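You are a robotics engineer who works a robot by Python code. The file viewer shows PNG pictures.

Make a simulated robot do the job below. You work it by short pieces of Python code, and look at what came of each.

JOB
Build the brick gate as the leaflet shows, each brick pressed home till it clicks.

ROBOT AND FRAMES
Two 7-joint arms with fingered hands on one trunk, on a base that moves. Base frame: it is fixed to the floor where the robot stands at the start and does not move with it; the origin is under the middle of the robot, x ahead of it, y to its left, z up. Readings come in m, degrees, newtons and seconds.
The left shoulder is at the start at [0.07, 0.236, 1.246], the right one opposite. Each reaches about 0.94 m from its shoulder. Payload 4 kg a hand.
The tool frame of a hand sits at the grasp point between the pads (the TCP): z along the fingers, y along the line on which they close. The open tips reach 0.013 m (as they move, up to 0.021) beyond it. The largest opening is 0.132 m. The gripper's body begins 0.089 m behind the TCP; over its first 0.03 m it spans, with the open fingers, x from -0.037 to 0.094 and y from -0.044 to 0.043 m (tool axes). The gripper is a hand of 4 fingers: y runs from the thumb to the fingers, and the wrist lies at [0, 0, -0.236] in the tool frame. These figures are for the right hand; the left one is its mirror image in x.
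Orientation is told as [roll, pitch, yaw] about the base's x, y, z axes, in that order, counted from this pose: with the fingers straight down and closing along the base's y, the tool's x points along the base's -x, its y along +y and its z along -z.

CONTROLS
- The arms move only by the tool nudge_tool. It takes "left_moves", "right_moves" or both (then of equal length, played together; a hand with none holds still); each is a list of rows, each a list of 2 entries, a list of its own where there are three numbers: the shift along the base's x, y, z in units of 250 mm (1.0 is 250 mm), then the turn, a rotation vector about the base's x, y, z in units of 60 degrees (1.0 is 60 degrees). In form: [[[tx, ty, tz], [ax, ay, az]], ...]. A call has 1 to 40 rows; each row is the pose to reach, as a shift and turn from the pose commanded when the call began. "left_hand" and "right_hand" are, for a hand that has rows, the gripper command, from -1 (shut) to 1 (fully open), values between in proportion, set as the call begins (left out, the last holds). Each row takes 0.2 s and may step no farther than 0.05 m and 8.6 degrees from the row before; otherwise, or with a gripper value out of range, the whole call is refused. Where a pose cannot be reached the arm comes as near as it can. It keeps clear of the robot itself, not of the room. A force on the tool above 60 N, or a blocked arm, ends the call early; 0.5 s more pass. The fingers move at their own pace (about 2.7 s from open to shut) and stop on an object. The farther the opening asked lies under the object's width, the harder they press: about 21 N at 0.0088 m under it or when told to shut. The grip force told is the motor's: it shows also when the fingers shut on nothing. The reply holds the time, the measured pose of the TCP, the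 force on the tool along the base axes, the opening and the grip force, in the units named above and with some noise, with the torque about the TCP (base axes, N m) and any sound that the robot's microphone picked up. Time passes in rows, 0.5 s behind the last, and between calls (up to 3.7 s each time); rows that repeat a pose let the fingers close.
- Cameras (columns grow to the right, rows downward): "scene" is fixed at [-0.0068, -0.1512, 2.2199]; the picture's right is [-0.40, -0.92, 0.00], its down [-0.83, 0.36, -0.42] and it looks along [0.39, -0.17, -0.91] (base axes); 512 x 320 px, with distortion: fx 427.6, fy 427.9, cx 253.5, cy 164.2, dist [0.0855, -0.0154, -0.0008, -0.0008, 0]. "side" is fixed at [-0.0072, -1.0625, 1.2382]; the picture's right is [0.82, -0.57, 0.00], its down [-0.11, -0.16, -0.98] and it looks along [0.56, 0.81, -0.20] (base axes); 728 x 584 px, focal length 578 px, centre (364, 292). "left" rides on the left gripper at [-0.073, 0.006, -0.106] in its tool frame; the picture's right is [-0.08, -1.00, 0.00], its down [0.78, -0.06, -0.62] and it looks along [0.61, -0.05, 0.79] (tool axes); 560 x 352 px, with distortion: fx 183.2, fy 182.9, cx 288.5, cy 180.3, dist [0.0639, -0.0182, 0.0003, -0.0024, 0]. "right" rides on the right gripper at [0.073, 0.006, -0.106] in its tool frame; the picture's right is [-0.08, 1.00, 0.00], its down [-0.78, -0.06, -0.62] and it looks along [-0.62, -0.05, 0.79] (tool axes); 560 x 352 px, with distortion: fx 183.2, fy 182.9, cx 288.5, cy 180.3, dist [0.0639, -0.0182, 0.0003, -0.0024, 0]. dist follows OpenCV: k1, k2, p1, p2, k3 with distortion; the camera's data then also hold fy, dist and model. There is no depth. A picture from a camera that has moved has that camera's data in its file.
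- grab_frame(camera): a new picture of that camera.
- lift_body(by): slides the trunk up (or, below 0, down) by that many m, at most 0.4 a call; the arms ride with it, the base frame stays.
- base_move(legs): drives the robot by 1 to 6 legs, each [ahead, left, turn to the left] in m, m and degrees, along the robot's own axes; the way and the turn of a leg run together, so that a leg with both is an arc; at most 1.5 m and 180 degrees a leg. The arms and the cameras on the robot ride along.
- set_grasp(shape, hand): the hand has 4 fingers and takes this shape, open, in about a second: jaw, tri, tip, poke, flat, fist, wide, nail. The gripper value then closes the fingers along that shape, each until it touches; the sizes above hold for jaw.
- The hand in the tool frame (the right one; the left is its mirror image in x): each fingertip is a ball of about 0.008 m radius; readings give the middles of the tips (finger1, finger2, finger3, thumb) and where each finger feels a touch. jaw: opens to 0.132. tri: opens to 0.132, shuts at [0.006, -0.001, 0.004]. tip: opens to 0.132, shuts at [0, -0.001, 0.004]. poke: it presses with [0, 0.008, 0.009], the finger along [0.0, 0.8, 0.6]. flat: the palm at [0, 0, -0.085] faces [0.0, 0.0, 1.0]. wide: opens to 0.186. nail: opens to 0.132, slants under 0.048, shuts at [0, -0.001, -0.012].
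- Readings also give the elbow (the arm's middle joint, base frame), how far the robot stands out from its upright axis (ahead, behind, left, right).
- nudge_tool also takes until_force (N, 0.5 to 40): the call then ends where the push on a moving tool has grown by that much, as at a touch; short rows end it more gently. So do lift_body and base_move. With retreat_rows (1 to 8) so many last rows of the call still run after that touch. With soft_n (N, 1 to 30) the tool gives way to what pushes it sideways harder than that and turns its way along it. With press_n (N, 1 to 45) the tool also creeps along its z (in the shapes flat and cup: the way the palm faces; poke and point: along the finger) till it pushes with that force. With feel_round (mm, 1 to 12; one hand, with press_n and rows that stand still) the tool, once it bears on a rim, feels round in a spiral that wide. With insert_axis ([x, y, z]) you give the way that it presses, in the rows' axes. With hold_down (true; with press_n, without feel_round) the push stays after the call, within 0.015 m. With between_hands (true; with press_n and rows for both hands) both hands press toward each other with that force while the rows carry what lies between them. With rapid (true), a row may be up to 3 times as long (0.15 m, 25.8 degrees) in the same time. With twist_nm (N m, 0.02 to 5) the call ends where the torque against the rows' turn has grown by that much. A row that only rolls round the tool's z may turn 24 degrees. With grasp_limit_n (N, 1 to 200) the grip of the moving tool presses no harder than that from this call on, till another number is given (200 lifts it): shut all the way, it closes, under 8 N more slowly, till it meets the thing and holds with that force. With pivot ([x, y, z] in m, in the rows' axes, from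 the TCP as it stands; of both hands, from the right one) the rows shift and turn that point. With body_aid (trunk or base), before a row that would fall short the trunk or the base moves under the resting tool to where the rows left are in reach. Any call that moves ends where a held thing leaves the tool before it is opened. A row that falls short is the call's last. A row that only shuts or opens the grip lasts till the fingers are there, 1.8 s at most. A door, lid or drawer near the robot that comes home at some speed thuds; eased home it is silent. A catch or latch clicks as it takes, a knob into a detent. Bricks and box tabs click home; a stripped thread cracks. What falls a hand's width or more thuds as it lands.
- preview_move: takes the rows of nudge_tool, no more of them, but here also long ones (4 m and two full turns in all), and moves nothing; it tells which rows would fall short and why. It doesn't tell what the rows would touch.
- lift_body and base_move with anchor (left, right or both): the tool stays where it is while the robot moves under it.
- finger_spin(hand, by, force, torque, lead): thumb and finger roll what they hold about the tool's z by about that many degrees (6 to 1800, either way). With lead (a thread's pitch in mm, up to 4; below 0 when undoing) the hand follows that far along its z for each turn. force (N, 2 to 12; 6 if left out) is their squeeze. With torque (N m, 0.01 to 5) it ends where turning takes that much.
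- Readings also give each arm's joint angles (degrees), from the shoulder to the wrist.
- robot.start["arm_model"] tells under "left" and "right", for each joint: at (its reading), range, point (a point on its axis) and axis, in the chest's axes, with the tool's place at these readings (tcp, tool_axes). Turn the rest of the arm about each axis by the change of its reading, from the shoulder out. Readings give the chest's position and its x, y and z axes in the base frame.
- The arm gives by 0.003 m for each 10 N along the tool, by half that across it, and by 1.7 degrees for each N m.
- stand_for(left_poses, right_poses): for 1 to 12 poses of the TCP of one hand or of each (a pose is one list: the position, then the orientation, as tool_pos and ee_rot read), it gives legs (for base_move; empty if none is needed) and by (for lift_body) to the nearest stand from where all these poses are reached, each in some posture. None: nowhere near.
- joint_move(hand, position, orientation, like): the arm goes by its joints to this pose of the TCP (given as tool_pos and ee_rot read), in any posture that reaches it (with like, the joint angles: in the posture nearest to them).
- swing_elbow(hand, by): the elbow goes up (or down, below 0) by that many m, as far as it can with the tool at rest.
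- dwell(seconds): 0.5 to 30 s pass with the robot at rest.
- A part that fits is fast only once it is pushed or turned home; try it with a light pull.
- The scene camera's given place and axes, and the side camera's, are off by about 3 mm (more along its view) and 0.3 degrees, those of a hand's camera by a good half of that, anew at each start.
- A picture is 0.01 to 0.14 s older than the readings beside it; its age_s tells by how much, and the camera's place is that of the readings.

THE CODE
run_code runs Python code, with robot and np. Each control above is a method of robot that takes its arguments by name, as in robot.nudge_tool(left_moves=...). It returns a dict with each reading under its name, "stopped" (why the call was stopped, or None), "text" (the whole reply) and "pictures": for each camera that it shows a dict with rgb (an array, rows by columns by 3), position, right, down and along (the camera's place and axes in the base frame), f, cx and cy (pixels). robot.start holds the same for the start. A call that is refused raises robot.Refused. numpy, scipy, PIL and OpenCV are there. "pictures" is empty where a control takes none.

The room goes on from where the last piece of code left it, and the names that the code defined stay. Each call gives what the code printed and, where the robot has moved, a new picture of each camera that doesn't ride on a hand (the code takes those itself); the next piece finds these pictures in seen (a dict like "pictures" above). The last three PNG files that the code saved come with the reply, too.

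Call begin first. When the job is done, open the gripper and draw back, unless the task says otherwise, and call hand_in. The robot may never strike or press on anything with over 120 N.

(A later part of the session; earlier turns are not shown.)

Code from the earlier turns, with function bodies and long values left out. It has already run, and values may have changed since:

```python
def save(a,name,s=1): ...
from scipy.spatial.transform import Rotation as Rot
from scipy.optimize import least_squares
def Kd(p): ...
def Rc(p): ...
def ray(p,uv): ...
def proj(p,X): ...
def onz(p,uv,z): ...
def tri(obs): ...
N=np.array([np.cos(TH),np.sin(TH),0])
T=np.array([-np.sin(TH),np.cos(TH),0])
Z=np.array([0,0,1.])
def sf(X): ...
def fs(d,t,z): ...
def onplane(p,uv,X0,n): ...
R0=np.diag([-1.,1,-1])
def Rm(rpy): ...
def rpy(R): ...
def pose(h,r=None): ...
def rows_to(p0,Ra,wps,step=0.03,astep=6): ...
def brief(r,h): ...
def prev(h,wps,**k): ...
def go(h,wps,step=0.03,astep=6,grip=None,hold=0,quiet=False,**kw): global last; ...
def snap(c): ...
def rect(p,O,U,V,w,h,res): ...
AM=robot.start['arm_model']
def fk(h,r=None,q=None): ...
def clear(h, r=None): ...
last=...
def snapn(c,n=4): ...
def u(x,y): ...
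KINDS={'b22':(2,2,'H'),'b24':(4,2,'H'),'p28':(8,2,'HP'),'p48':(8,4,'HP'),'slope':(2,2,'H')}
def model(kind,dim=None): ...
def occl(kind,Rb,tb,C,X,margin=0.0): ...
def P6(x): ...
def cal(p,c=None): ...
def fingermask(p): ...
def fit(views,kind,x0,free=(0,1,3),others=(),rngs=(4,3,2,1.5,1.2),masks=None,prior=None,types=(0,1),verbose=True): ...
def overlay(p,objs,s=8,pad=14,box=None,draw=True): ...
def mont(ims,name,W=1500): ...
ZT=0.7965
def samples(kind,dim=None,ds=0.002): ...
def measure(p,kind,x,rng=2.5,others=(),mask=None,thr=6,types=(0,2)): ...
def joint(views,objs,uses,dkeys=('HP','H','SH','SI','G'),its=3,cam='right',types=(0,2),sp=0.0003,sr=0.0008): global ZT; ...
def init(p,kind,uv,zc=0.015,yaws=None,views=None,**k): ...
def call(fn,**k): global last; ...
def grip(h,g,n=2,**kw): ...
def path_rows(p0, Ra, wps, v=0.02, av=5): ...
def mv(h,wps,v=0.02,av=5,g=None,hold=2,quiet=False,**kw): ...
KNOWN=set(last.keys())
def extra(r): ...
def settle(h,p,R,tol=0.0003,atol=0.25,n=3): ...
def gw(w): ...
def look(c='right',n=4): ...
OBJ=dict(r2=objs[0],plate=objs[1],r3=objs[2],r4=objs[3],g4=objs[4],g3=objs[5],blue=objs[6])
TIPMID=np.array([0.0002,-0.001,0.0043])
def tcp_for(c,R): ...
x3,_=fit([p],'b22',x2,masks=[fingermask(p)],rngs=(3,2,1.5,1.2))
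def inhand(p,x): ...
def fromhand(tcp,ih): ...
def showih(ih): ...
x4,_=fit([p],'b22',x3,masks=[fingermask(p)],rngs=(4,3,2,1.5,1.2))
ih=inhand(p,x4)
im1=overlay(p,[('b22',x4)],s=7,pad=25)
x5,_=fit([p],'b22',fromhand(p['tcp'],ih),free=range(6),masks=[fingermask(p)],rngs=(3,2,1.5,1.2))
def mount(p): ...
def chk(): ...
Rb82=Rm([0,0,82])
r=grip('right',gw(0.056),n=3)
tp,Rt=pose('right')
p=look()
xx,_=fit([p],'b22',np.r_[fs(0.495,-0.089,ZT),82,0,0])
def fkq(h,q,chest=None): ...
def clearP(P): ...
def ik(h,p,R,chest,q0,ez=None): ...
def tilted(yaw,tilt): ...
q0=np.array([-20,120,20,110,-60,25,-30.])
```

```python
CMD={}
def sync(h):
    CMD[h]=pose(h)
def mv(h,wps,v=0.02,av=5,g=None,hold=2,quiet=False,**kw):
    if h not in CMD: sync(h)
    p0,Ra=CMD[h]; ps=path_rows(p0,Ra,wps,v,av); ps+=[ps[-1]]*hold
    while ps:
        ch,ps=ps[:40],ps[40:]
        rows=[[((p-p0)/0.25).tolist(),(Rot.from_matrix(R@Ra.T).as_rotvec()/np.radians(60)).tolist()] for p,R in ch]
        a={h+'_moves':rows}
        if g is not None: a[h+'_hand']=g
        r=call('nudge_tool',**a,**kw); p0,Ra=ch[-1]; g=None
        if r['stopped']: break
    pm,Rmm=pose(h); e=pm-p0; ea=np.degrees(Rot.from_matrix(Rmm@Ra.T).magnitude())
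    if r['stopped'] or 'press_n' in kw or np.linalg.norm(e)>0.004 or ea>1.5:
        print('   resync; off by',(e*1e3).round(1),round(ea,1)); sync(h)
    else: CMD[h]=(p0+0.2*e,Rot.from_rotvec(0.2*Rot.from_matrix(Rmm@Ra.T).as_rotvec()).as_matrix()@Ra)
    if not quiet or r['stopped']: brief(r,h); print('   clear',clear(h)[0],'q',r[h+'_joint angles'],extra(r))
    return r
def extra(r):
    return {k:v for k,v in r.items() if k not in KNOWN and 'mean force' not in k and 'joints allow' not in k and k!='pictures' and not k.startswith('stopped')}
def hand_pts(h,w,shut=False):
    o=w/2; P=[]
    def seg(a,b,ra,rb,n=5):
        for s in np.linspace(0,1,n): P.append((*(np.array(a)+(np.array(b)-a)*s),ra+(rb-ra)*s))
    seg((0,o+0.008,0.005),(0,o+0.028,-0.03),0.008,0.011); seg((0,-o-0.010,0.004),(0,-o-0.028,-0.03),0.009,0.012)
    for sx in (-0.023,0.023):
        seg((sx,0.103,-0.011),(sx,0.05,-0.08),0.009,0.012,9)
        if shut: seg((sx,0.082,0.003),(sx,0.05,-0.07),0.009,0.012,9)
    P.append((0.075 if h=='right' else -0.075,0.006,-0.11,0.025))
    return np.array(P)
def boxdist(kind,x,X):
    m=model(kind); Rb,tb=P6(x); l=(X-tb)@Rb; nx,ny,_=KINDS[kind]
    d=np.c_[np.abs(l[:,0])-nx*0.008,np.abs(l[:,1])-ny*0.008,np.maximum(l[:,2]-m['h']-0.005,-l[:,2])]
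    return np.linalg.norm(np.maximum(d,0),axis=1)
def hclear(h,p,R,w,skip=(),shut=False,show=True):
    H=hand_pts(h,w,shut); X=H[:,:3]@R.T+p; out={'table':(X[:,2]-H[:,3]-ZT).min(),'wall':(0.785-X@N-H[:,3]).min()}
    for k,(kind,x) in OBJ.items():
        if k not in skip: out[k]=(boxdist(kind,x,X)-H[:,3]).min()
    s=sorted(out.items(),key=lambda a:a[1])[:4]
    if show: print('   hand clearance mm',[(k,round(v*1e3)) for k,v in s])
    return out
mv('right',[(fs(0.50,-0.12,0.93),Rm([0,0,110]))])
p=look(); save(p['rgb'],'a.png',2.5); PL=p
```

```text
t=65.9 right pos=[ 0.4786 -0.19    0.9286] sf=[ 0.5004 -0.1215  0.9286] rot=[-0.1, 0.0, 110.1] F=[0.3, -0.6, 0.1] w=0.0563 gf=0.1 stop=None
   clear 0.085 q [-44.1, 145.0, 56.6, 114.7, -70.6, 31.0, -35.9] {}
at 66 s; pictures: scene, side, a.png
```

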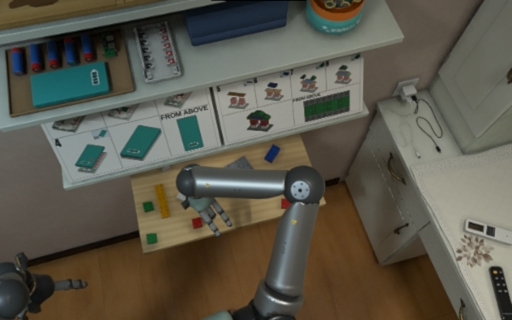

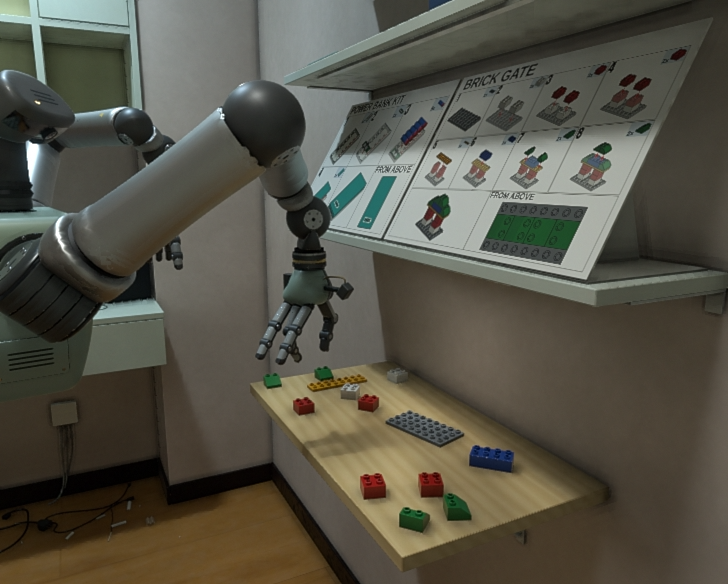

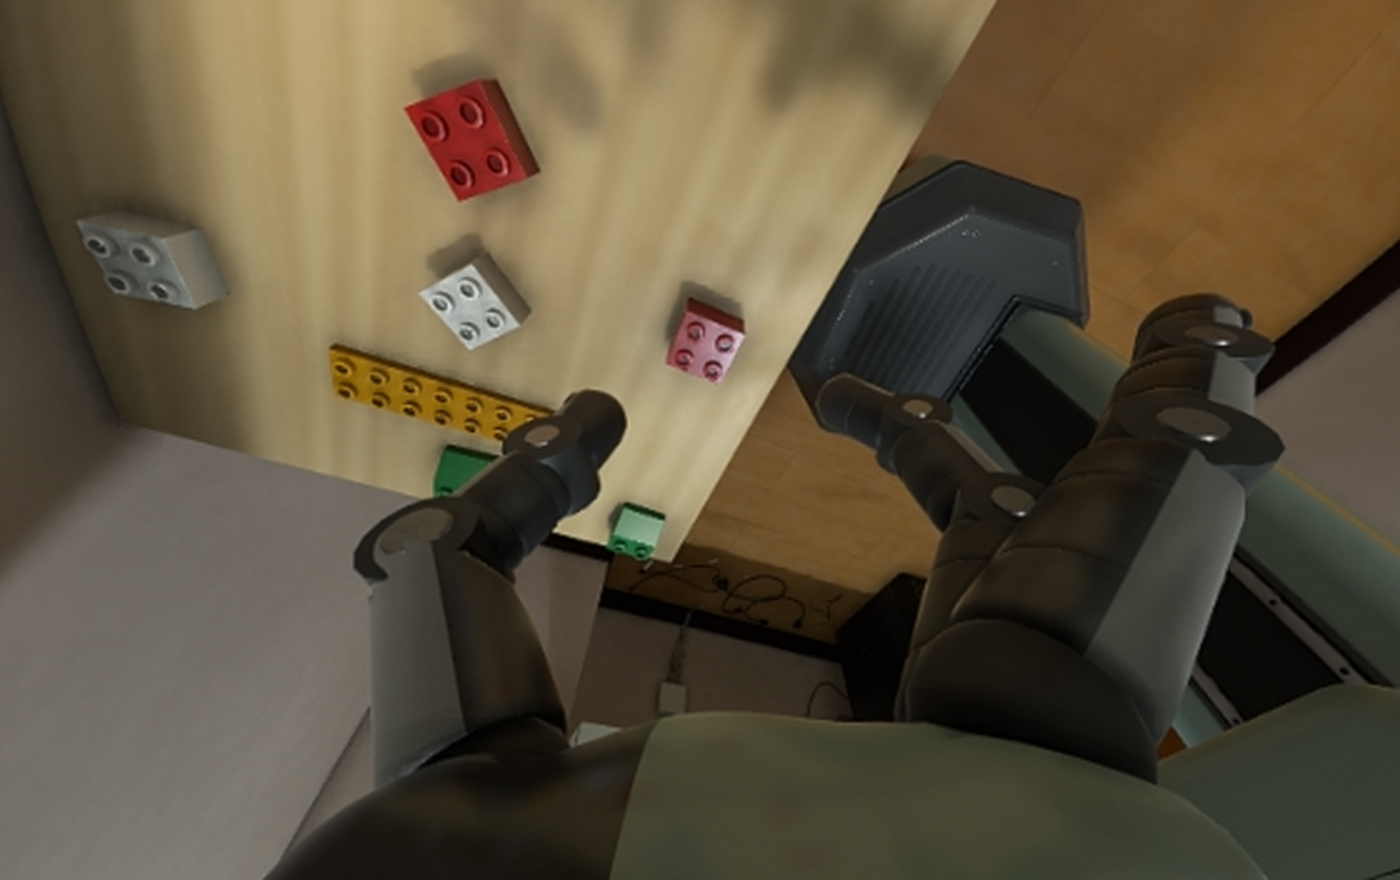

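```python
p=PL; fm=[fingermask(p)]
OBJ['r1']=('b22',init(p,'b22',u(468,140),masks=fm)); OBJ['w1']=('b22',init(p,'b22',u(470,305),masks=fm)); OBJ['w2']=('b22',init(p,'b22',u(145,262),masks=fm))
OBJ['g1']=('slope',init(p,'slope',u(638,532),masks=fm,yaws=range(-130,-60,10)))
e=onz(p,[u(331,348),u(331,397),u(550,412)],ZT+0.006); ax=(e[2]-e[0]); ax/=np.linalg.norm(ax); cc=(e[0]+e[1])/2+ax*0.064
OBJ['orange']=('p28',fit([p],'p28',[cc[0],cc[1],ZT,np.degrees(np.arctan2(ax[1],ax[0])),0,0],masks=fm)[0])
OBJ['g2']=('slope',np.r_[fs(0.603,0.07,ZT),-100,0,0])
im=overlay(p,[OBJ[k] for k in ['r1','w1','w2','g1','orange','g2']],s=5); mont([im],'a.png')
xp=OBJ['plate'][1]; Rp,tpl=P6(xp); print(xp)
Rd=tilted(xp[3]+90,30); cd=tpl+Rp@[0.016,0,0.0064+0.0046+0.007]
hclear('right',tcp_for(cd,Rd),Rd,0.047,skip=['plate'])
Re=tilted(172,30); ce=fs(0.505,-0.26+0.016,cd[2])
hclear('right',tcp_for(ce,Re),Re,0.047,skip=['plate'])
def prev(h,wps,v=0.045,av=8):
    p0,Ra=CMD.get(h) or pose(h); ps=path_rows(p0,Ra,wps,v,av)
    if len(ps)>40: ps=[ps[i] for i in np.linspace(0,len(ps)-1,40).round().astype(int)]
    rows=[[((p-p0)/0.25).tolist(),(Rot.from_matrix(R@Ra.T).as_rotvec()/np.radians(60)).tolist()] for p,R in ps]
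    print(robot.preview_move(**{h+'_moves':rows})['text'])
prev('right',[(fs(0.50,-0.24,0.89),tilted(172,0)),(fs(0.56,-0.24,0.87),Rd),(tcp_for(cd,Rd)+[0,0,0.04],Rd),(tcp_for(cd,Rd),Rd),(tcp_for(ce,Re),Re)])
```

```text
b22 sf [ 0.6103 -0.1308  0.7977] yaw 31.82 tilt [0. 0.] n 126 inl 0.98 med 0.09
b22 sf [ 0.6042 -0.0626  0.7977] yaw 41.21 tilt [0. 0.] n 143 inl 0.84 med 0.15
b22 sf [ 0.7349 -0.0241  0.7977] yaw 2.75 tilt [0. 0.] n 111 inl 0.87 med 0.18
slope sf [0.4846 0.0677 0.7977] yaw -100.78 tilt [0. 0.] n 109 inl 0.91 med 0.22
p28 sf [0.6091 0.0106 0.7977] yaw 173.82 tilt [0. 0.] n 283 inl 0.94 med 0.14
[ 0.6114 -0.3484  0.7977 97.8472  0.      0.    ]
   hand clearance mm [('table', 9), ('blue', 22), ('r1', 42), ('wall', 86)]
   hand clearance mm [('table', 9), ('r3', 25), ('r4', 64), ('r2', 79)]
every row is in reach
right fingertips at the last pose, as now bent (base frame): [[0.463, -0.416, 0.84], [0.461, -0.349, 0.814], [0.423, -0.411, 0.817], [0.47, -0.276, 0.816]]
at 66 s; pictures: scene, side, a.png
```

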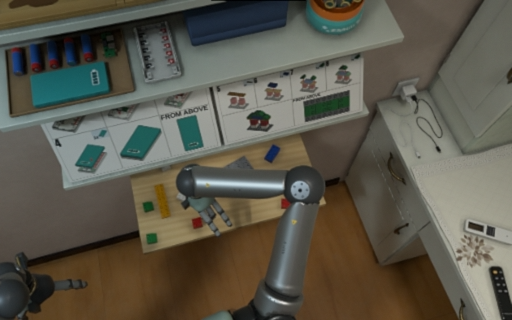

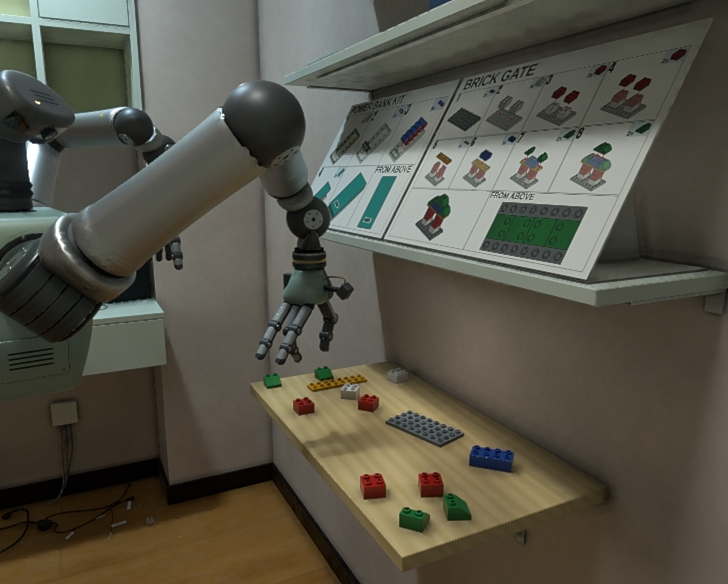

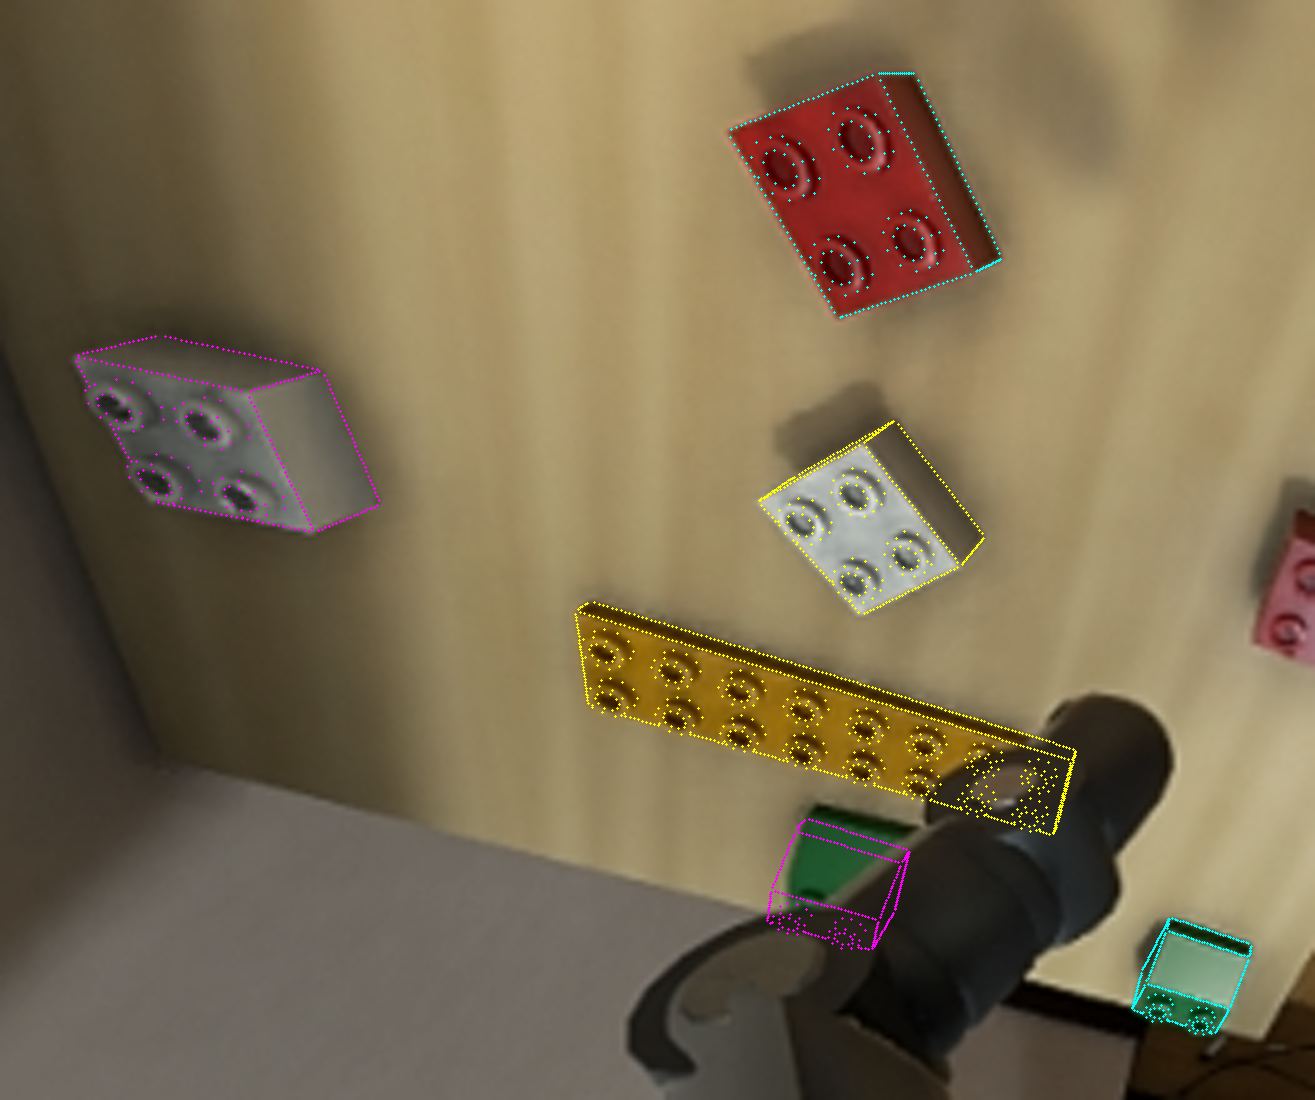

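```python
mv('right',[(fs(0.49,-0.24,0.90),tilted(150,0)),(fs(0.52,-0.24,0.88),tilted(180,20)),(fs(0.56,-0.24,0.87),Rd)],av=7,g=gw(0.0468))
mv('right',[(tcp_for(cd,Rd)+[0,0,0.03],Rd)],v=0.012)
p=look(); xp2,_=fit([p],'p48',xp,masks=[fingermask(p)]); print(last['right_fingertips'])
mont([overlay(p,[('p48',xp2)],s=5,pad=50)],'a.png')
```

```text
t=69.7 right pos=[ 0.5197 -0.3164  0.8675] sf=[ 0.5587 -0.241   0.8675] rot=[-0.2, 30.0, -172.1] F=[0.0, 0.0, 0.4] w=0.0466 gf=0.0 stop=None
   clear 0.139 q [-35.7, 113.8, 35.9, 130.5, -55.8, -9.7, -131.2] {}
t=72.1 right pos=[ 0.6073 -0.3348  0.8501] sf=[ 0.648  -0.247   0.8501] rot=[-0.2, 30.0, -172.1] F=[-0.1, 0.3, 1.3] w=0.0466 gf=0.2 stop=None
   clear 0.069 q [-46.8, 123.0, 37.3, 112.6, -45.5, -5.1, -138.0] {}
p48 sf [ 0.6553 -0.2604  0.7977] yaw 97.96 tilt [0. 0.] n 301 inl 0.81 med 0.18
[[0.0225, 0.1033, -0.0117], [0.0003, 0.0315, 0.0051], [-0.023, 0.1036, -0.0118], [0.0004, -0.0329, 0.0039]]
at 72 s; pictures: scene, side, a.png
```

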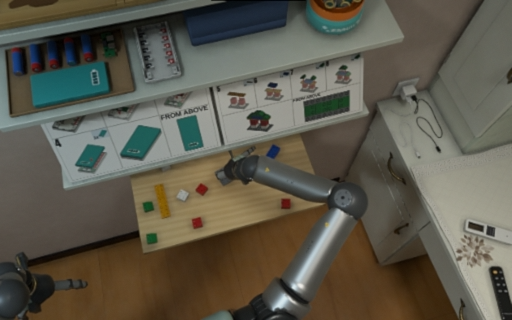

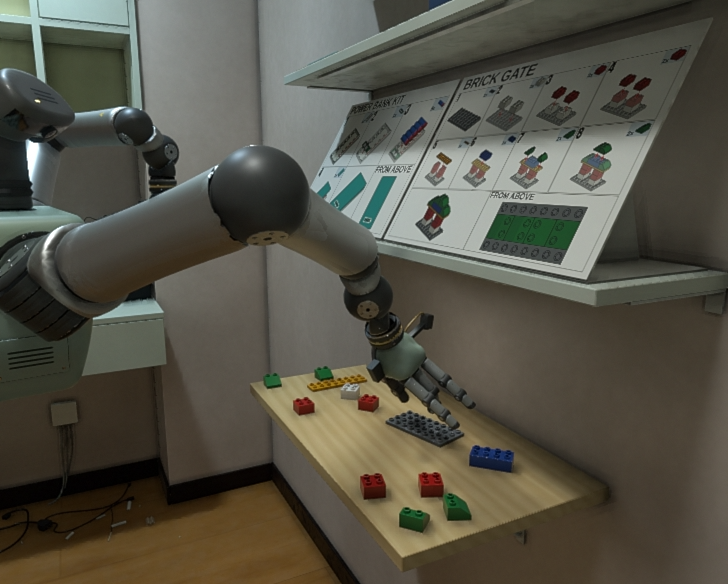

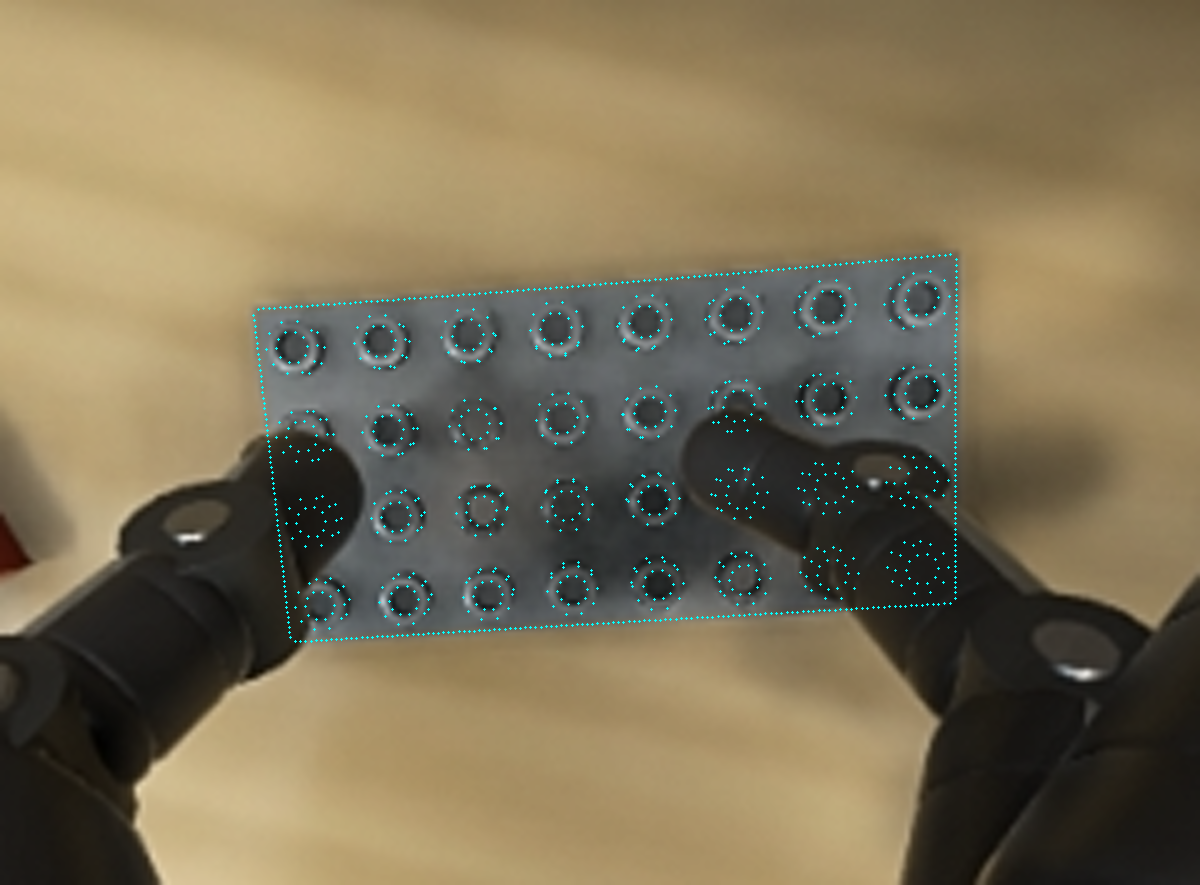

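```python
Rp,tpl=P6((xp+xp2)/2); cd=tpl+Rp@[0.016,0,0.0064+0.0046+0.007]
mv('right',[(tcp_for(cd,Rd)+[0,0,0.006],Rd)],v=0.008,hold=1,quiet=True)
r=mv('right',[(tcp_for(cd,Rd)-[0,0,0.008],Rd)],v=0.0015,until_force=3)
print(r.get('right_touch'),'tip z above table',(pose('right')[0]+Rd@TIPMID)[2]-ZT)
tp,Rt=CMD['right']
r=mv('right',[(tp-[0,0,0.001],Rt)],v=0.001,hold=3); print(r['right_mean force'])
tp,Rt=CMD['right']
r=mv('right',[(tp-0.02*N,Rt)],v=0.004,hold=3); print(r['right_mean force'])
p=look(); xx=xp2.copy(); xx[:3]-=0.02*N; xp3,_=fit([p],'p48',xx,masks=[fingermask(p)],rngs=(6,4,3,2,1.5))
mont([overlay(p,[('p48',xp3)],s=4,pad=40)],'a.png')
```

```text
resync; off by [ 0.8 -0.9  9.3] 0.2
t=75.3 right pos=[ 0.6085 -0.3351  0.8207] sf=[ 0.6492 -0.2472  0.8207] rot=[-0.2, 30.0, -172.2] F=[0.2, -1.4, 0.5] w=0.0463 gf=0.2 stop=stopped in row 6 (right hand): the force on the tool changed by as much as was asked; the commanded pose now lies on the row's line, as far along as the tool got
   clear 0.076 q [-50.5, 123.2, 36.9, 111.9, -42.5, -7.5, -138.9] {'right_touch': [None, None, None, [-0.0064, -0.0372, 0.0137]]}
[None, None, None, [-0.0064, -0.0372, 0.0137]] tip z above table 0.019329121856364373
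t=76.8 right pos=[ 0.6077 -0.3347  0.8207] sf=[ 0.6484 -0.2469  0.8207] rot=[-0.3, 30.0, -172.4] F=[1.2, -0.2, 2.2] w=0.0465 gf=0.1 stop=None
   clear 0.078 q [-50.5, 123.1, 36.8, 112.1, -42.4, -7.6, -138.8] {'right_touch': [None, None, None, [-0.0052, -0.037, 0.0146]]}
[0.8, -0.35, 2.52]
t=78.9 right pos=[ 0.5876 -0.3322  0.8214] sf=[ 0.6281 -0.2472  0.8214] rot=[-0.2, 30.0, -172.1] F=[1.1, -0.3, 3.0] w=0.0466 gf=0.1 stop=None
   clear 0.094 q [-48.5, 121.1, 35.8, 116.0, -43.6, -9.5, -138.1] {'right_touch': [None, [-0.0044, 0.0329, 0.0132], None, [-0.0028, -0.0378, 0.0112]]}
[0.86, -0.13, 2.81]
p48 sf [ 0.637  -0.2591  0.7977] yaw 95.88 tilt [0. 0.] n 170 inl 0.46 med 0.45
at 79 s; pictures: scene, side, a.png
```

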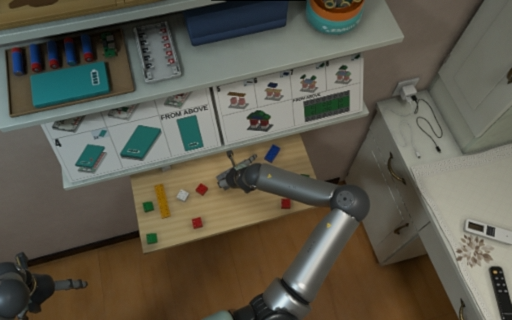

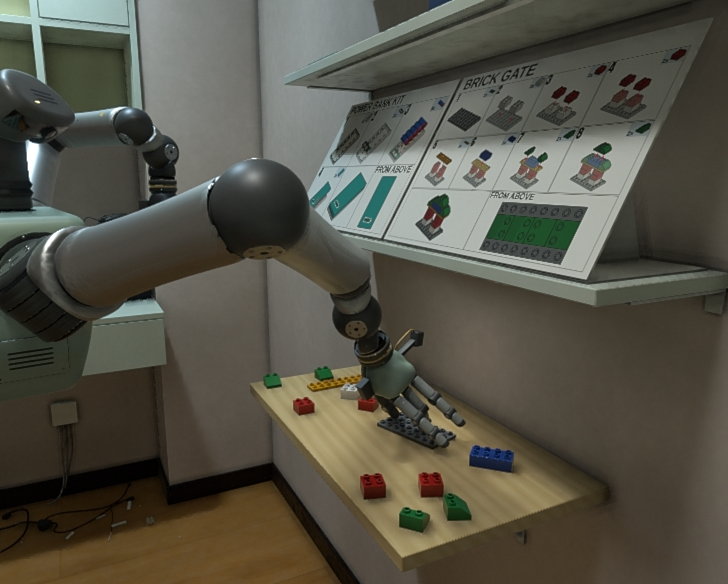

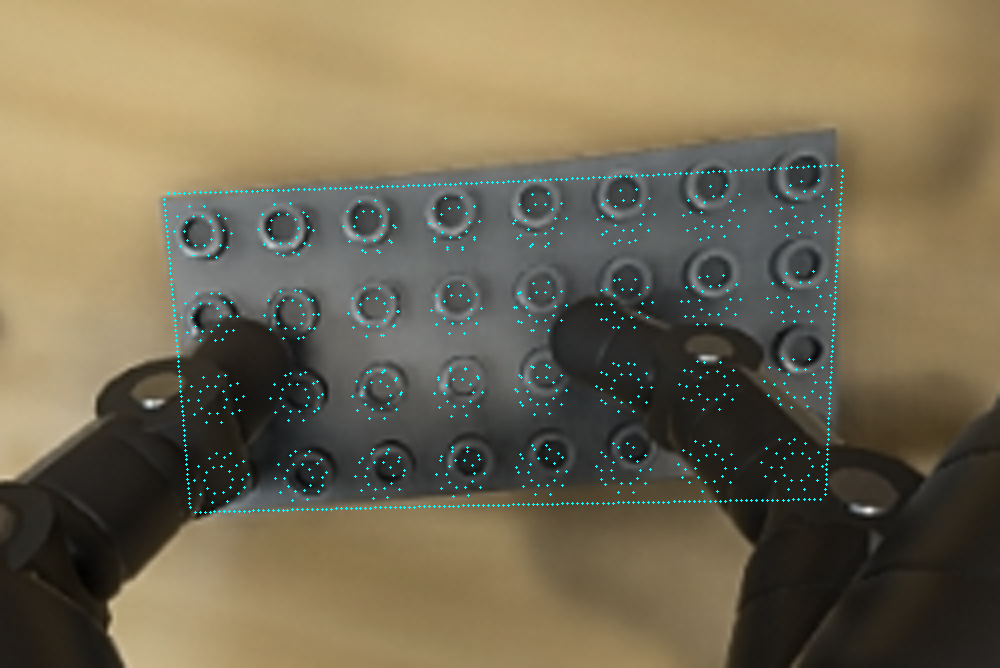

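```python
def rfit(views,kind,x0,dx=0.004,dy=4,n=14,seed=0,verbose=True,**k):
    rs=np.random.RandomState(seed); best=None
    if 'masks' not in k: k['masks']=[fingermask(p) for p in views]
    for i in range(n):
        y=np.array(x0,float)
        if i: y[:2]+=rs.uniform(-dx,dx,2); y[3]+=rs.uniform(-dy,dy)
        try: x,m=fit(views,kind,y,rngs=(5,3,2,1.3),verbose=False,**k)
        except Exception as e: continue
        if best is None or m>best[1]: best=(x,m)
    return fit(views,kind,best[0],rngs=(1.3,1.2),verbose=verbose,**k)[0]
xp3=rfit([p],'p48',xp3+[0.002,0,0,4,0,0])
tp,Rt=CMD['right']; 
Rroll=Rot.from_rotvec(np.radians(1.5)*Rp[:,1]*-1).as_matrix()
print('finger dz',((Rroll@Rt-Rt)@[0,0.032,0.005])[2])
if ((Rroll@Rt-Rt)@[0,0.032,0.005])[2]>0: Rroll=Rroll.T
r=mv('right',[(tp-[0,0,0.001],Rroll@Rt)],v=0.001,hold=3); print(r['right_mean force'])
ihp=inhand(p,xp3)
def drag(dd,dyaw):
    global xp3,p
    tp,Rt=CMD['right']; Q=Rot.from_euler('z',dyaw,degrees=True).as_matrix(); c=xp3[:3].copy(); c[2]=tp[2]
    r=mv('right',[(c+dd+Q@(tp-c),Q@Rt)],v=0.005,av=1.5,hold=3); print(r['right_mean force'])
    xx=xp3.copy(); xx[:3]+=dd; xx[3]+=dyaw; p=look(); xp3=rfit([p],'p48',xx,n=8)
drag(-0.05*N,-8)
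mont([overlay(p,[('p48',xp3)],s=4,pad=40)],'a.png')
```

```text
p48 sf [ 0.64   -0.2589  0.7977] yaw 99.1 tilt [0. 0.] n 306 inl 0.86 med 0.18
finger dz -0.0008357753564175521
t=80.4 right pos=[ 0.5877 -0.3322  0.8214] sf=[ 0.6282 -0.2472  0.8214] rot=[-1.0, 29.8, -172.4] F=[1.4, 0.7, 3.9] w=0.0473 gf=0.1 stop=None
   clear 0.093 q [-48.5, 120.6, 35.8, 115.6, -43.3, -8.6, -138.6] {'right_touch': [None, [-0.0057, 0.0344, 0.0113], None, None]}
[1.66, 0.23, 4.45]
t=83.7 right pos=[ 0.5412 -0.3234  0.8204] sf=[ 0.5809 -0.2449  0.8204] rot=[-1.2, 30.4, 179.4] F=[1.4, 0.1, 6.0] w=0.0473 gf=0.0 stop=None
   clear 0.138 q [-44.9, 118.9, 34.4, 126.4, -49.1, -17.1, -124.3] {'right_touch': [None, [-0.005, 0.0358, 0.0101], None, None]}
[1.98, -0.42, 4.82]
p48 sf [ 0.5887 -0.2596  0.7977] yaw 91.65 tilt [0. 0.] n 304 inl 0.72 med 0.26
at 84 s; pictures: scene, side, a.png
```

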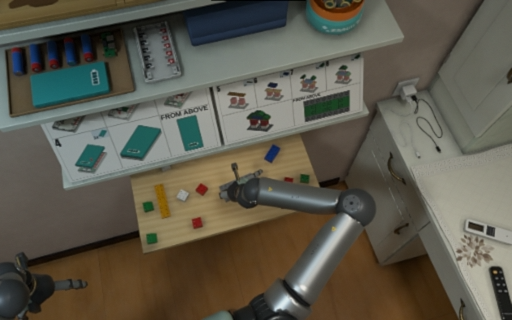

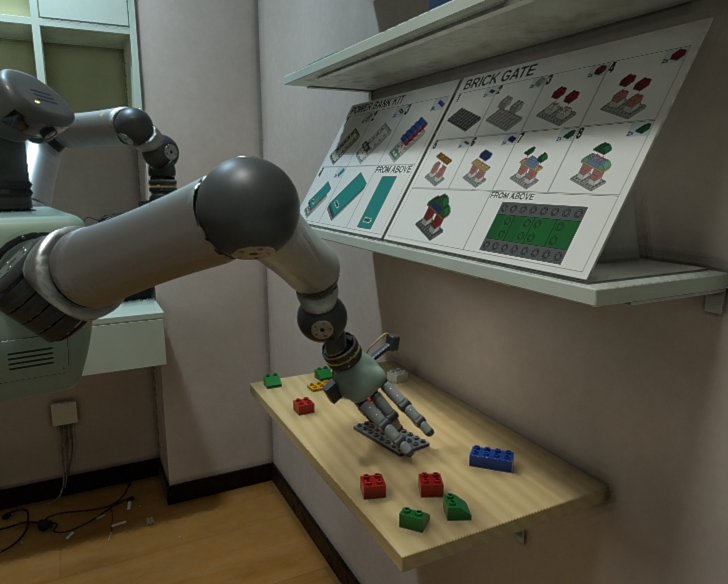

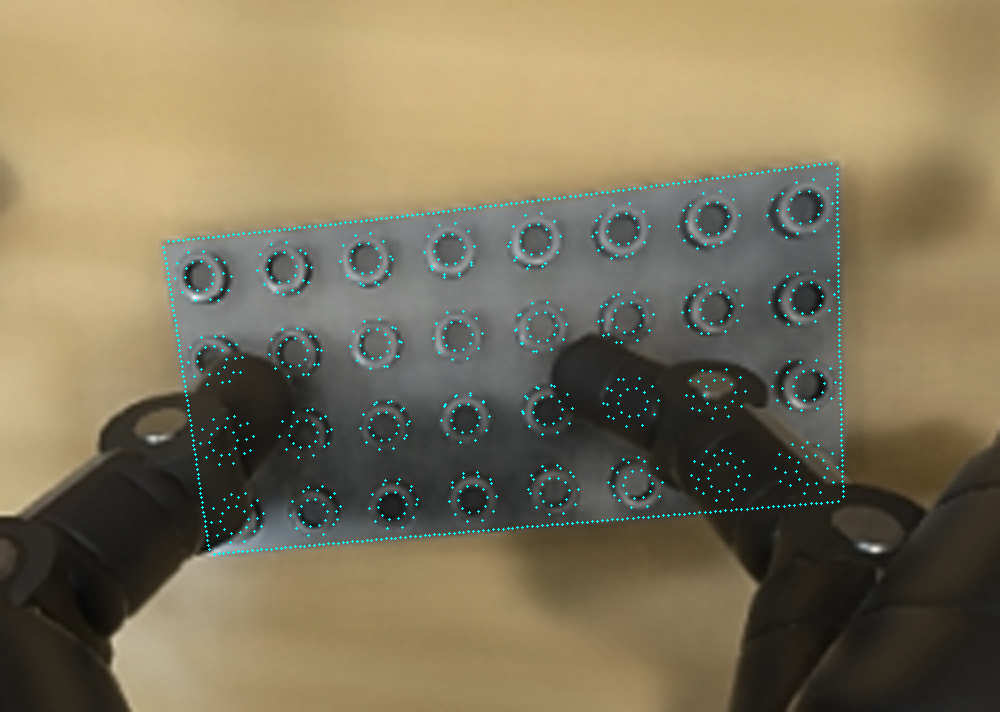

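```python
drag(-0.045*N+0.003*T,-6)
tgt=fs(0.507,-0.256,ZT); drag(tgt-xp3[:3],82-xp3[3])
tp,Rt=CMD['right']; mv('right',[(tp+[0,0,0.04],Rt)],v=0.008)
p=look(); xp3=rfit([p],'p48',xp3,n=6); OBJ['plate']=('p48',xp3)
mont([overlay(p,[('p48',xp3)],s=4,pad=60)],'a.png')
```

```text
t=87.0 right pos=[ 0.4977 -0.3151  0.8213] sf=[ 0.5367 -0.2428  0.8213] rot=[-1.2, 30.0, 173.4] F=[2.2, -0.9, 6.1] w=0.0475 gf=0.1 stop=None
   clear 0.176 q [-43.6, 119.1, 34.9, 135.0, -55.6, -22.1, -110.4] {'right_touch': [None, [-0.0053, 0.0349, 0.0109], None, None]}
[2.72, -0.79, 7.29]
p48 sf [ 0.545  -0.2568  0.7977] yaw 84.89 tilt [0. 0.] n 319 inl 0.76 med 0.22
t=89.7 right pos=[ 0.462  -0.3076  0.8214] sf=[ 0.5003 -0.2403  0.8214] rot=[-1.1, 30.1, 170.3] F=[1.5, -0.1, 5.5] w=0.0472 gf=0.1 stop=None
   clear 0.211 q [-41.6, 119.8, 33.7, 142.2, -59.5, -25.2, -100.2] {'right_touch': [None, [-0.0058, 0.034, 0.0125], None, None]}
[2.37, 0.15, 5.61]
p48 sf [ 0.5059 -0.2565  0.7977] yaw 81.9 tilt [0. 0.] n 282 inl 0.81 med 0.22
t=91.8 right pos=[ 0.4602 -0.3066  0.8602] sf=[ 0.4984 -0.2396  0.8602] rot=[-1.6, 29.9, 170.0] F=[-0.5, 0.9, -0.1] w=0.0477 gf=0.1 stop=None
   clear 0.198 q [-34.9, 118.8, 36.5, 143.3, -64.3, -17.4, -98.3] {}
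p48 sf [ 0.5058 -0.2575  0.7977] yaw 81.85 tilt [0. 0.] n 326 inl 0.87 med 0.15
at 92 s; pictures: scene, side, a.png
```

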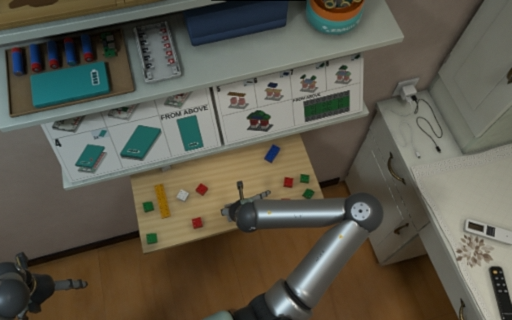

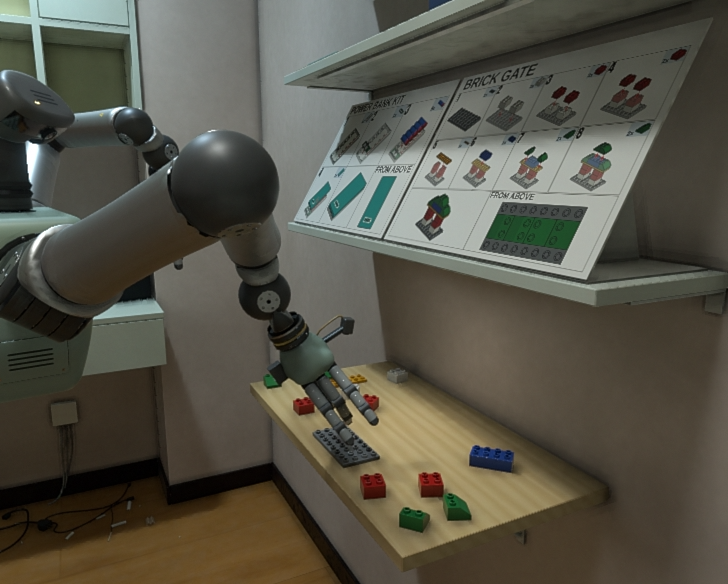

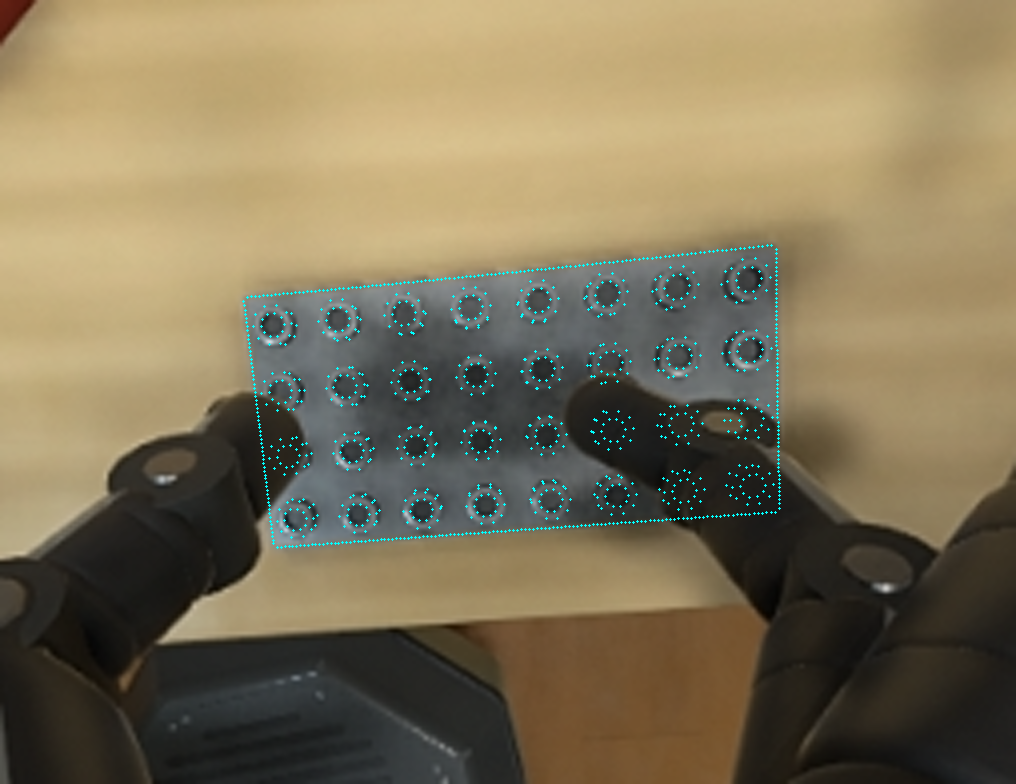

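```python
mv('right',[(fs(0.50,-0.30,0.92),tilted(150,10)),(fs(0.46,-0.47,0.96),tilted(82,0))],av=7,v=0.03)
last=call('set_grasp',shape='tip',hand='left')
for w in [0.04,0.022,0.012,0.0,0.056]:
    r=grip('left',gw(w),n=3); print(w,r['left_gripper_width'],r['left_gripper_force'],r['left_fingertips'])
q0=np.array([130,10,-105,95,-70,30,-95.])
for cz in [1.095,0.98]:
  for nme,yaw,tl in [('w1',41.2,15),('w1',-48.8,15),('w1',41.2,25),('w1',-48.8,25),('w2',2.75,25),('w2',2.75,35),('w2',2.75,45)]:
    x=OBJ[nme][1]; R=tilted(yaw,-tl)
    for ez in [0.15,0,-0.15]:
        q,e,P=ik('left',tcp_for([x[0],x[1],ZT+0.014],R),R,np.array([0.003,0,cz]),q0,ez); print(cz,nme,yaw,tl,ez,q.round(0),round(e,2),'elbow',P[3].round(2),'clr',clearP(P).round(3))
```

```text
t=95.5 right pos=[ 0.3906 -0.5292  0.9584] sf=[ 0.4604 -0.4697  0.9584] rot=[-0.1, -0.3, 82.0] F=[0.0, -0.4, 0.7] w=0.0477 gf=0.1 stop=None
   clear 0.124 q [1.6, 129.8, -7.5, 107.4, -70.9, 36.3, -61.4] {}
0.04 0.0403 0.2 [[-0.0231, 0.1002, -0.0103], [0.0003, 0.0279, 0.0057], [0.0235, 0.1, -0.0108], [0.0001, -0.0304, 0.0036]]
0.022 0.0222 0.0 [[-0.0224, 0.1023, -0.0127], [-0.0006, 0.0182, 0.0049], [0.0228, 0.1025, -0.0134], [0.0002, -0.0212, 0.0032]]
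0.012 0.0117 0.1 [[-0.0234, 0.103, -0.0124], [-0.0007, 0.0126, 0.0054], [0.0237, 0.1033, -0.0126], [0.0, -0.0154, 0.0031]]
0.0 0.0001 20.6 [[-0.0235, 0.0922, -0.0037], [-0.0001, 0.0047, 0.0053], [0.0231, 0.0924, -0.0042], [-0.0006, -0.006, 0.0024]]
0.056 0.056 0.1 [[-0.0229, 0.1031, -0.013], [-0.0004, 0.036, 0.005], [0.0235, 0.1033, -0.0115], [0.0001, -0.0378, 0.0039]]
1.095 w1 41.2 15 0.15 [ 100.  -23. -105.   47.  -84.    5.  -69.] 1.7 elbow [0.37 0.07 1.14] clr 0.05
1.095 w1 41.2 15 0 [ 100.  -23. -105.   47.  -84.    5.  -69.] 1.7 elbow [0.37 0.07 1.14] clr 0.05
1.095 w1 41.2 15 -0.15 [ 100.  -23. -105.   47.  -84.    5.  -69.] 1.7 elbow [0.37 0.07 1.14] clr 0.05
1.095 w1 -48.8 15 0.15 [ 121.  -16. -137.   76.  -28.   29. -124.] 0.0 elbow [0.36 0.12 1.24] clr 0.062
1.095 w1 -48.8 15 0 [  89.   -7.  -83.   61.  -81.   -8. -163.] 0.0 elbow [0.41 0.17 1.1 ] clr 0.027
1.095 w1 -48.8 15 -0.15 [  87.   -7.  -79.   60.  -84.  -13. -164.] 0.02 elbow [0.41 0.17 1.08] clr 0.023
1.095 w1 41.2 25 0.15 [ 101.  -23. -107.   55.  -84.   -2.  -62.] 2.73 elbow [0.37 0.07 1.15] clr 0.082
1.095 w1 41.2 25 0 [ 101.  -23. -106.   55.  -84.   -2.  -62.] 2.73 elbow [0.37 0.07 1.15] clr 0.082
1.095 w1 41.2 25 -0.15 [ 101.  -23. -106.   55.  -84.   -2.  -62.] 2.73 elbow [0.37 0.07 1.15] clr 0.082
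1.095 w1 -48.8 25 0.15 [ 119.   -8. -132.   86.  -28.   12. -126.] 0.0 elbow [0.38 0.17 1.24] clr 0.088
1.095 w1 -48.8 25 0 [  90.    3.  -88.   79.  -69.  -12. -155.] 0.0 elbow [0.42 0.22 1.1 ] clr 0.064
1.095 w1 -48.8 25 -0.15 [  75.   -0.  -65.   74.  -84.  -30. -166.] 0.02 elbow [0.41 0.21 1.02] clr 0.046
1.095 w2 2.75 25 0.15 [  96.  -23. -112.   30.  -67.    2. -121.] 0.83 elbow [0.38 0.08 1.12] clr 0.015
1.095 w2 2.75 25 0 [  82.  -23.  -50.   18.  -64.  -57. -162.] 0.01 elbow [0.38 0.08 1.07] clr 0.035
1.095 w2 2.75 25 -0.15 [  74.  -21.  -37.   29.  -58.  -72. -172.] 0.04 elbow [0.38 0.1  1.03] clr 0.057
1.095 w2 2.75 35 0.15 [ 105.  -23. -131.   49.  -55.    5.  -97.] 0.03 elbow [0.37 0.08 1.15] clr 0.053
1.095 w2 2.75 35 0 [  90.  -17.  -95.   40.  -69.  -26. -123.] 0.0 elbow [0.39 0.11 1.1 ] clr 0.03
1.095 w2 2.75 35 -0.15 [  64.  -15.  -45.   50.  -53.  -78. -171.] 0.01 elbow [0.38 0.13 0.97] clr 0.083
1.095 w2 2.75 45 0.15 [ 107.  -23. -133.   59.  -53.   -8.  -88.] 0.02 elbow [0.37 0.08 1.17] clr 0.091
1.095 w2 2.75 45 0 [  91.  -13. -101.   54.  -65.  -35. -113.] 0.0 elbow [0.4  0.13 1.1 ] clr 0.065
1.095 w2 2.75 45 -0.15 [  61.   -9.  -57.   63.  -40.  -78. -172.] 0.0 elbow [0.38 0.16 0.95] clr 0.116
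0.98 w1 41.2 15 0.15 [ 117.  -23. -109.   50.  -84.   23.  -69.] 2.14 elbow [0.35 0.08 1.11] clr 0.07
0.98 w1 41.2 15 0 [ 117.  -23. -109.   50.  -84.   23.  -69.] 2.14 elbow [0.35 0.08 1.11] clr 0.07
0.98 w1 41.2 15 -0.15 [ 117.  -23. -109.   50.  -84.   23.  -69.] 2.14 elbow [0.35 0.08 1.11] clr 0.07
0.98 w1 -48.8 15 0.15 [ 118.   -8. -109.   67.  -65.   27. -147.] 0.0 elbow [0.37 0.16 1.13] clr 0.059
0.98 w1 -48.8 15 0 [ 105.   -8.  -87.   59.  -84.    8. -160.] 0.01 elbow [0.4  0.16 1.07] clr 0.043
0.98 w1 -48.8 15 -0.15 [ 105.   -8.  -87.   59.  -84.    8. -160.] 0.03 elbow [0.4  0.16 1.07] clr 0.043
0.98 w1 41.2 25 0.15 [ 118.  -23. -109.   58.  -84.   15.  -63.] 2.99 elbow [0.35 0.08 1.12] clr 0.1
0.98 w1 41.2 25 0 [ 118.  -23. -109.   58.  -84.   15.  -63.] 2.99 elbow [0.35 0.08 1.12] clr 0.1
0.98 w1 41.2 25 -0.15 [ 118.  -23. -109.   58.  -84.   15.  -63.] 2.99 elbow [0.35 0.08 1.12] clr 0.1
0.98 w1 -48.8 25 0.15 [ 117.    1. -107.   82.  -56.   14. -140.] 0.0 elbow [0.38 0.21 1.13] clr 0.089
0.98 w1 -48.8 25 0 [  95.    1.  -74.   75.  -84.  -10. -156.] 0.01 elbow [0.41 0.21 1.02] clr 0.066
0.98 w1 -48.8 25 -0.15 [  95.    1.  -74.   75.  -84.  -10. -156.] 0.03 elbow [0.41 0.21 1.02] clr 0.066
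0.98 w2 2.75 25 0.15 [ 113.  -23. -125.   38.  -64.   24. -110.] 1.17 elbow [0.36 0.08 1.09] clr 0.039
0.98 w2 2.75 25 0 [ 112.  -23. -124.   37.  -65.   23. -111.] 1.17 elbow [0.36 0.08 1.08] clr 0.037
0.98 w2 2.75 25 -0.15 [ 112.  -23. -122.   36.  -67.   21. -113.] 1.17 elbow [0.36 0.08 1.08] clr 0.035
0.98 w2 2.75 35 0.15 [ 118.  -23. -130.   50.  -58.   17.  -97.] 0.01 elbow [0.35 0.08 1.11] clr 0.069
0.98 w2 2.75 35 0 [  86.  -19.  -47.   35.  -79.  -66. -146.] 0.0 elbow [0.39 0.1  0.98] clr 0.054
0.98 w2 2.75 35 -0.15 [  72.  -21.  -26.   48.  -62.  -91. -172.] 0.02 elbow [0.38 0.1  0.91] clr 0.099
0.98 w2 2.75 45 0.15 [ 122.  -23. -134.   64.  -52.    6.  -85.] 0.0 elbow [0.34 0.08 1.13] clr 0.109
0.98 w2 2.75 45 0 [  88.  -13.  -68.   51.  -80.  -56. -128.] 0.0 elbow [0.4  0.13 0.98] clr 0.065
0.98 w2 2.75 45 -0.15 [  66.  -15.  -39.   63.  -55.  -89. -172.] 0.01 elbow [0.38 0.13 0.87] clr 0.124
at 106 s; pictures: scene, side
```

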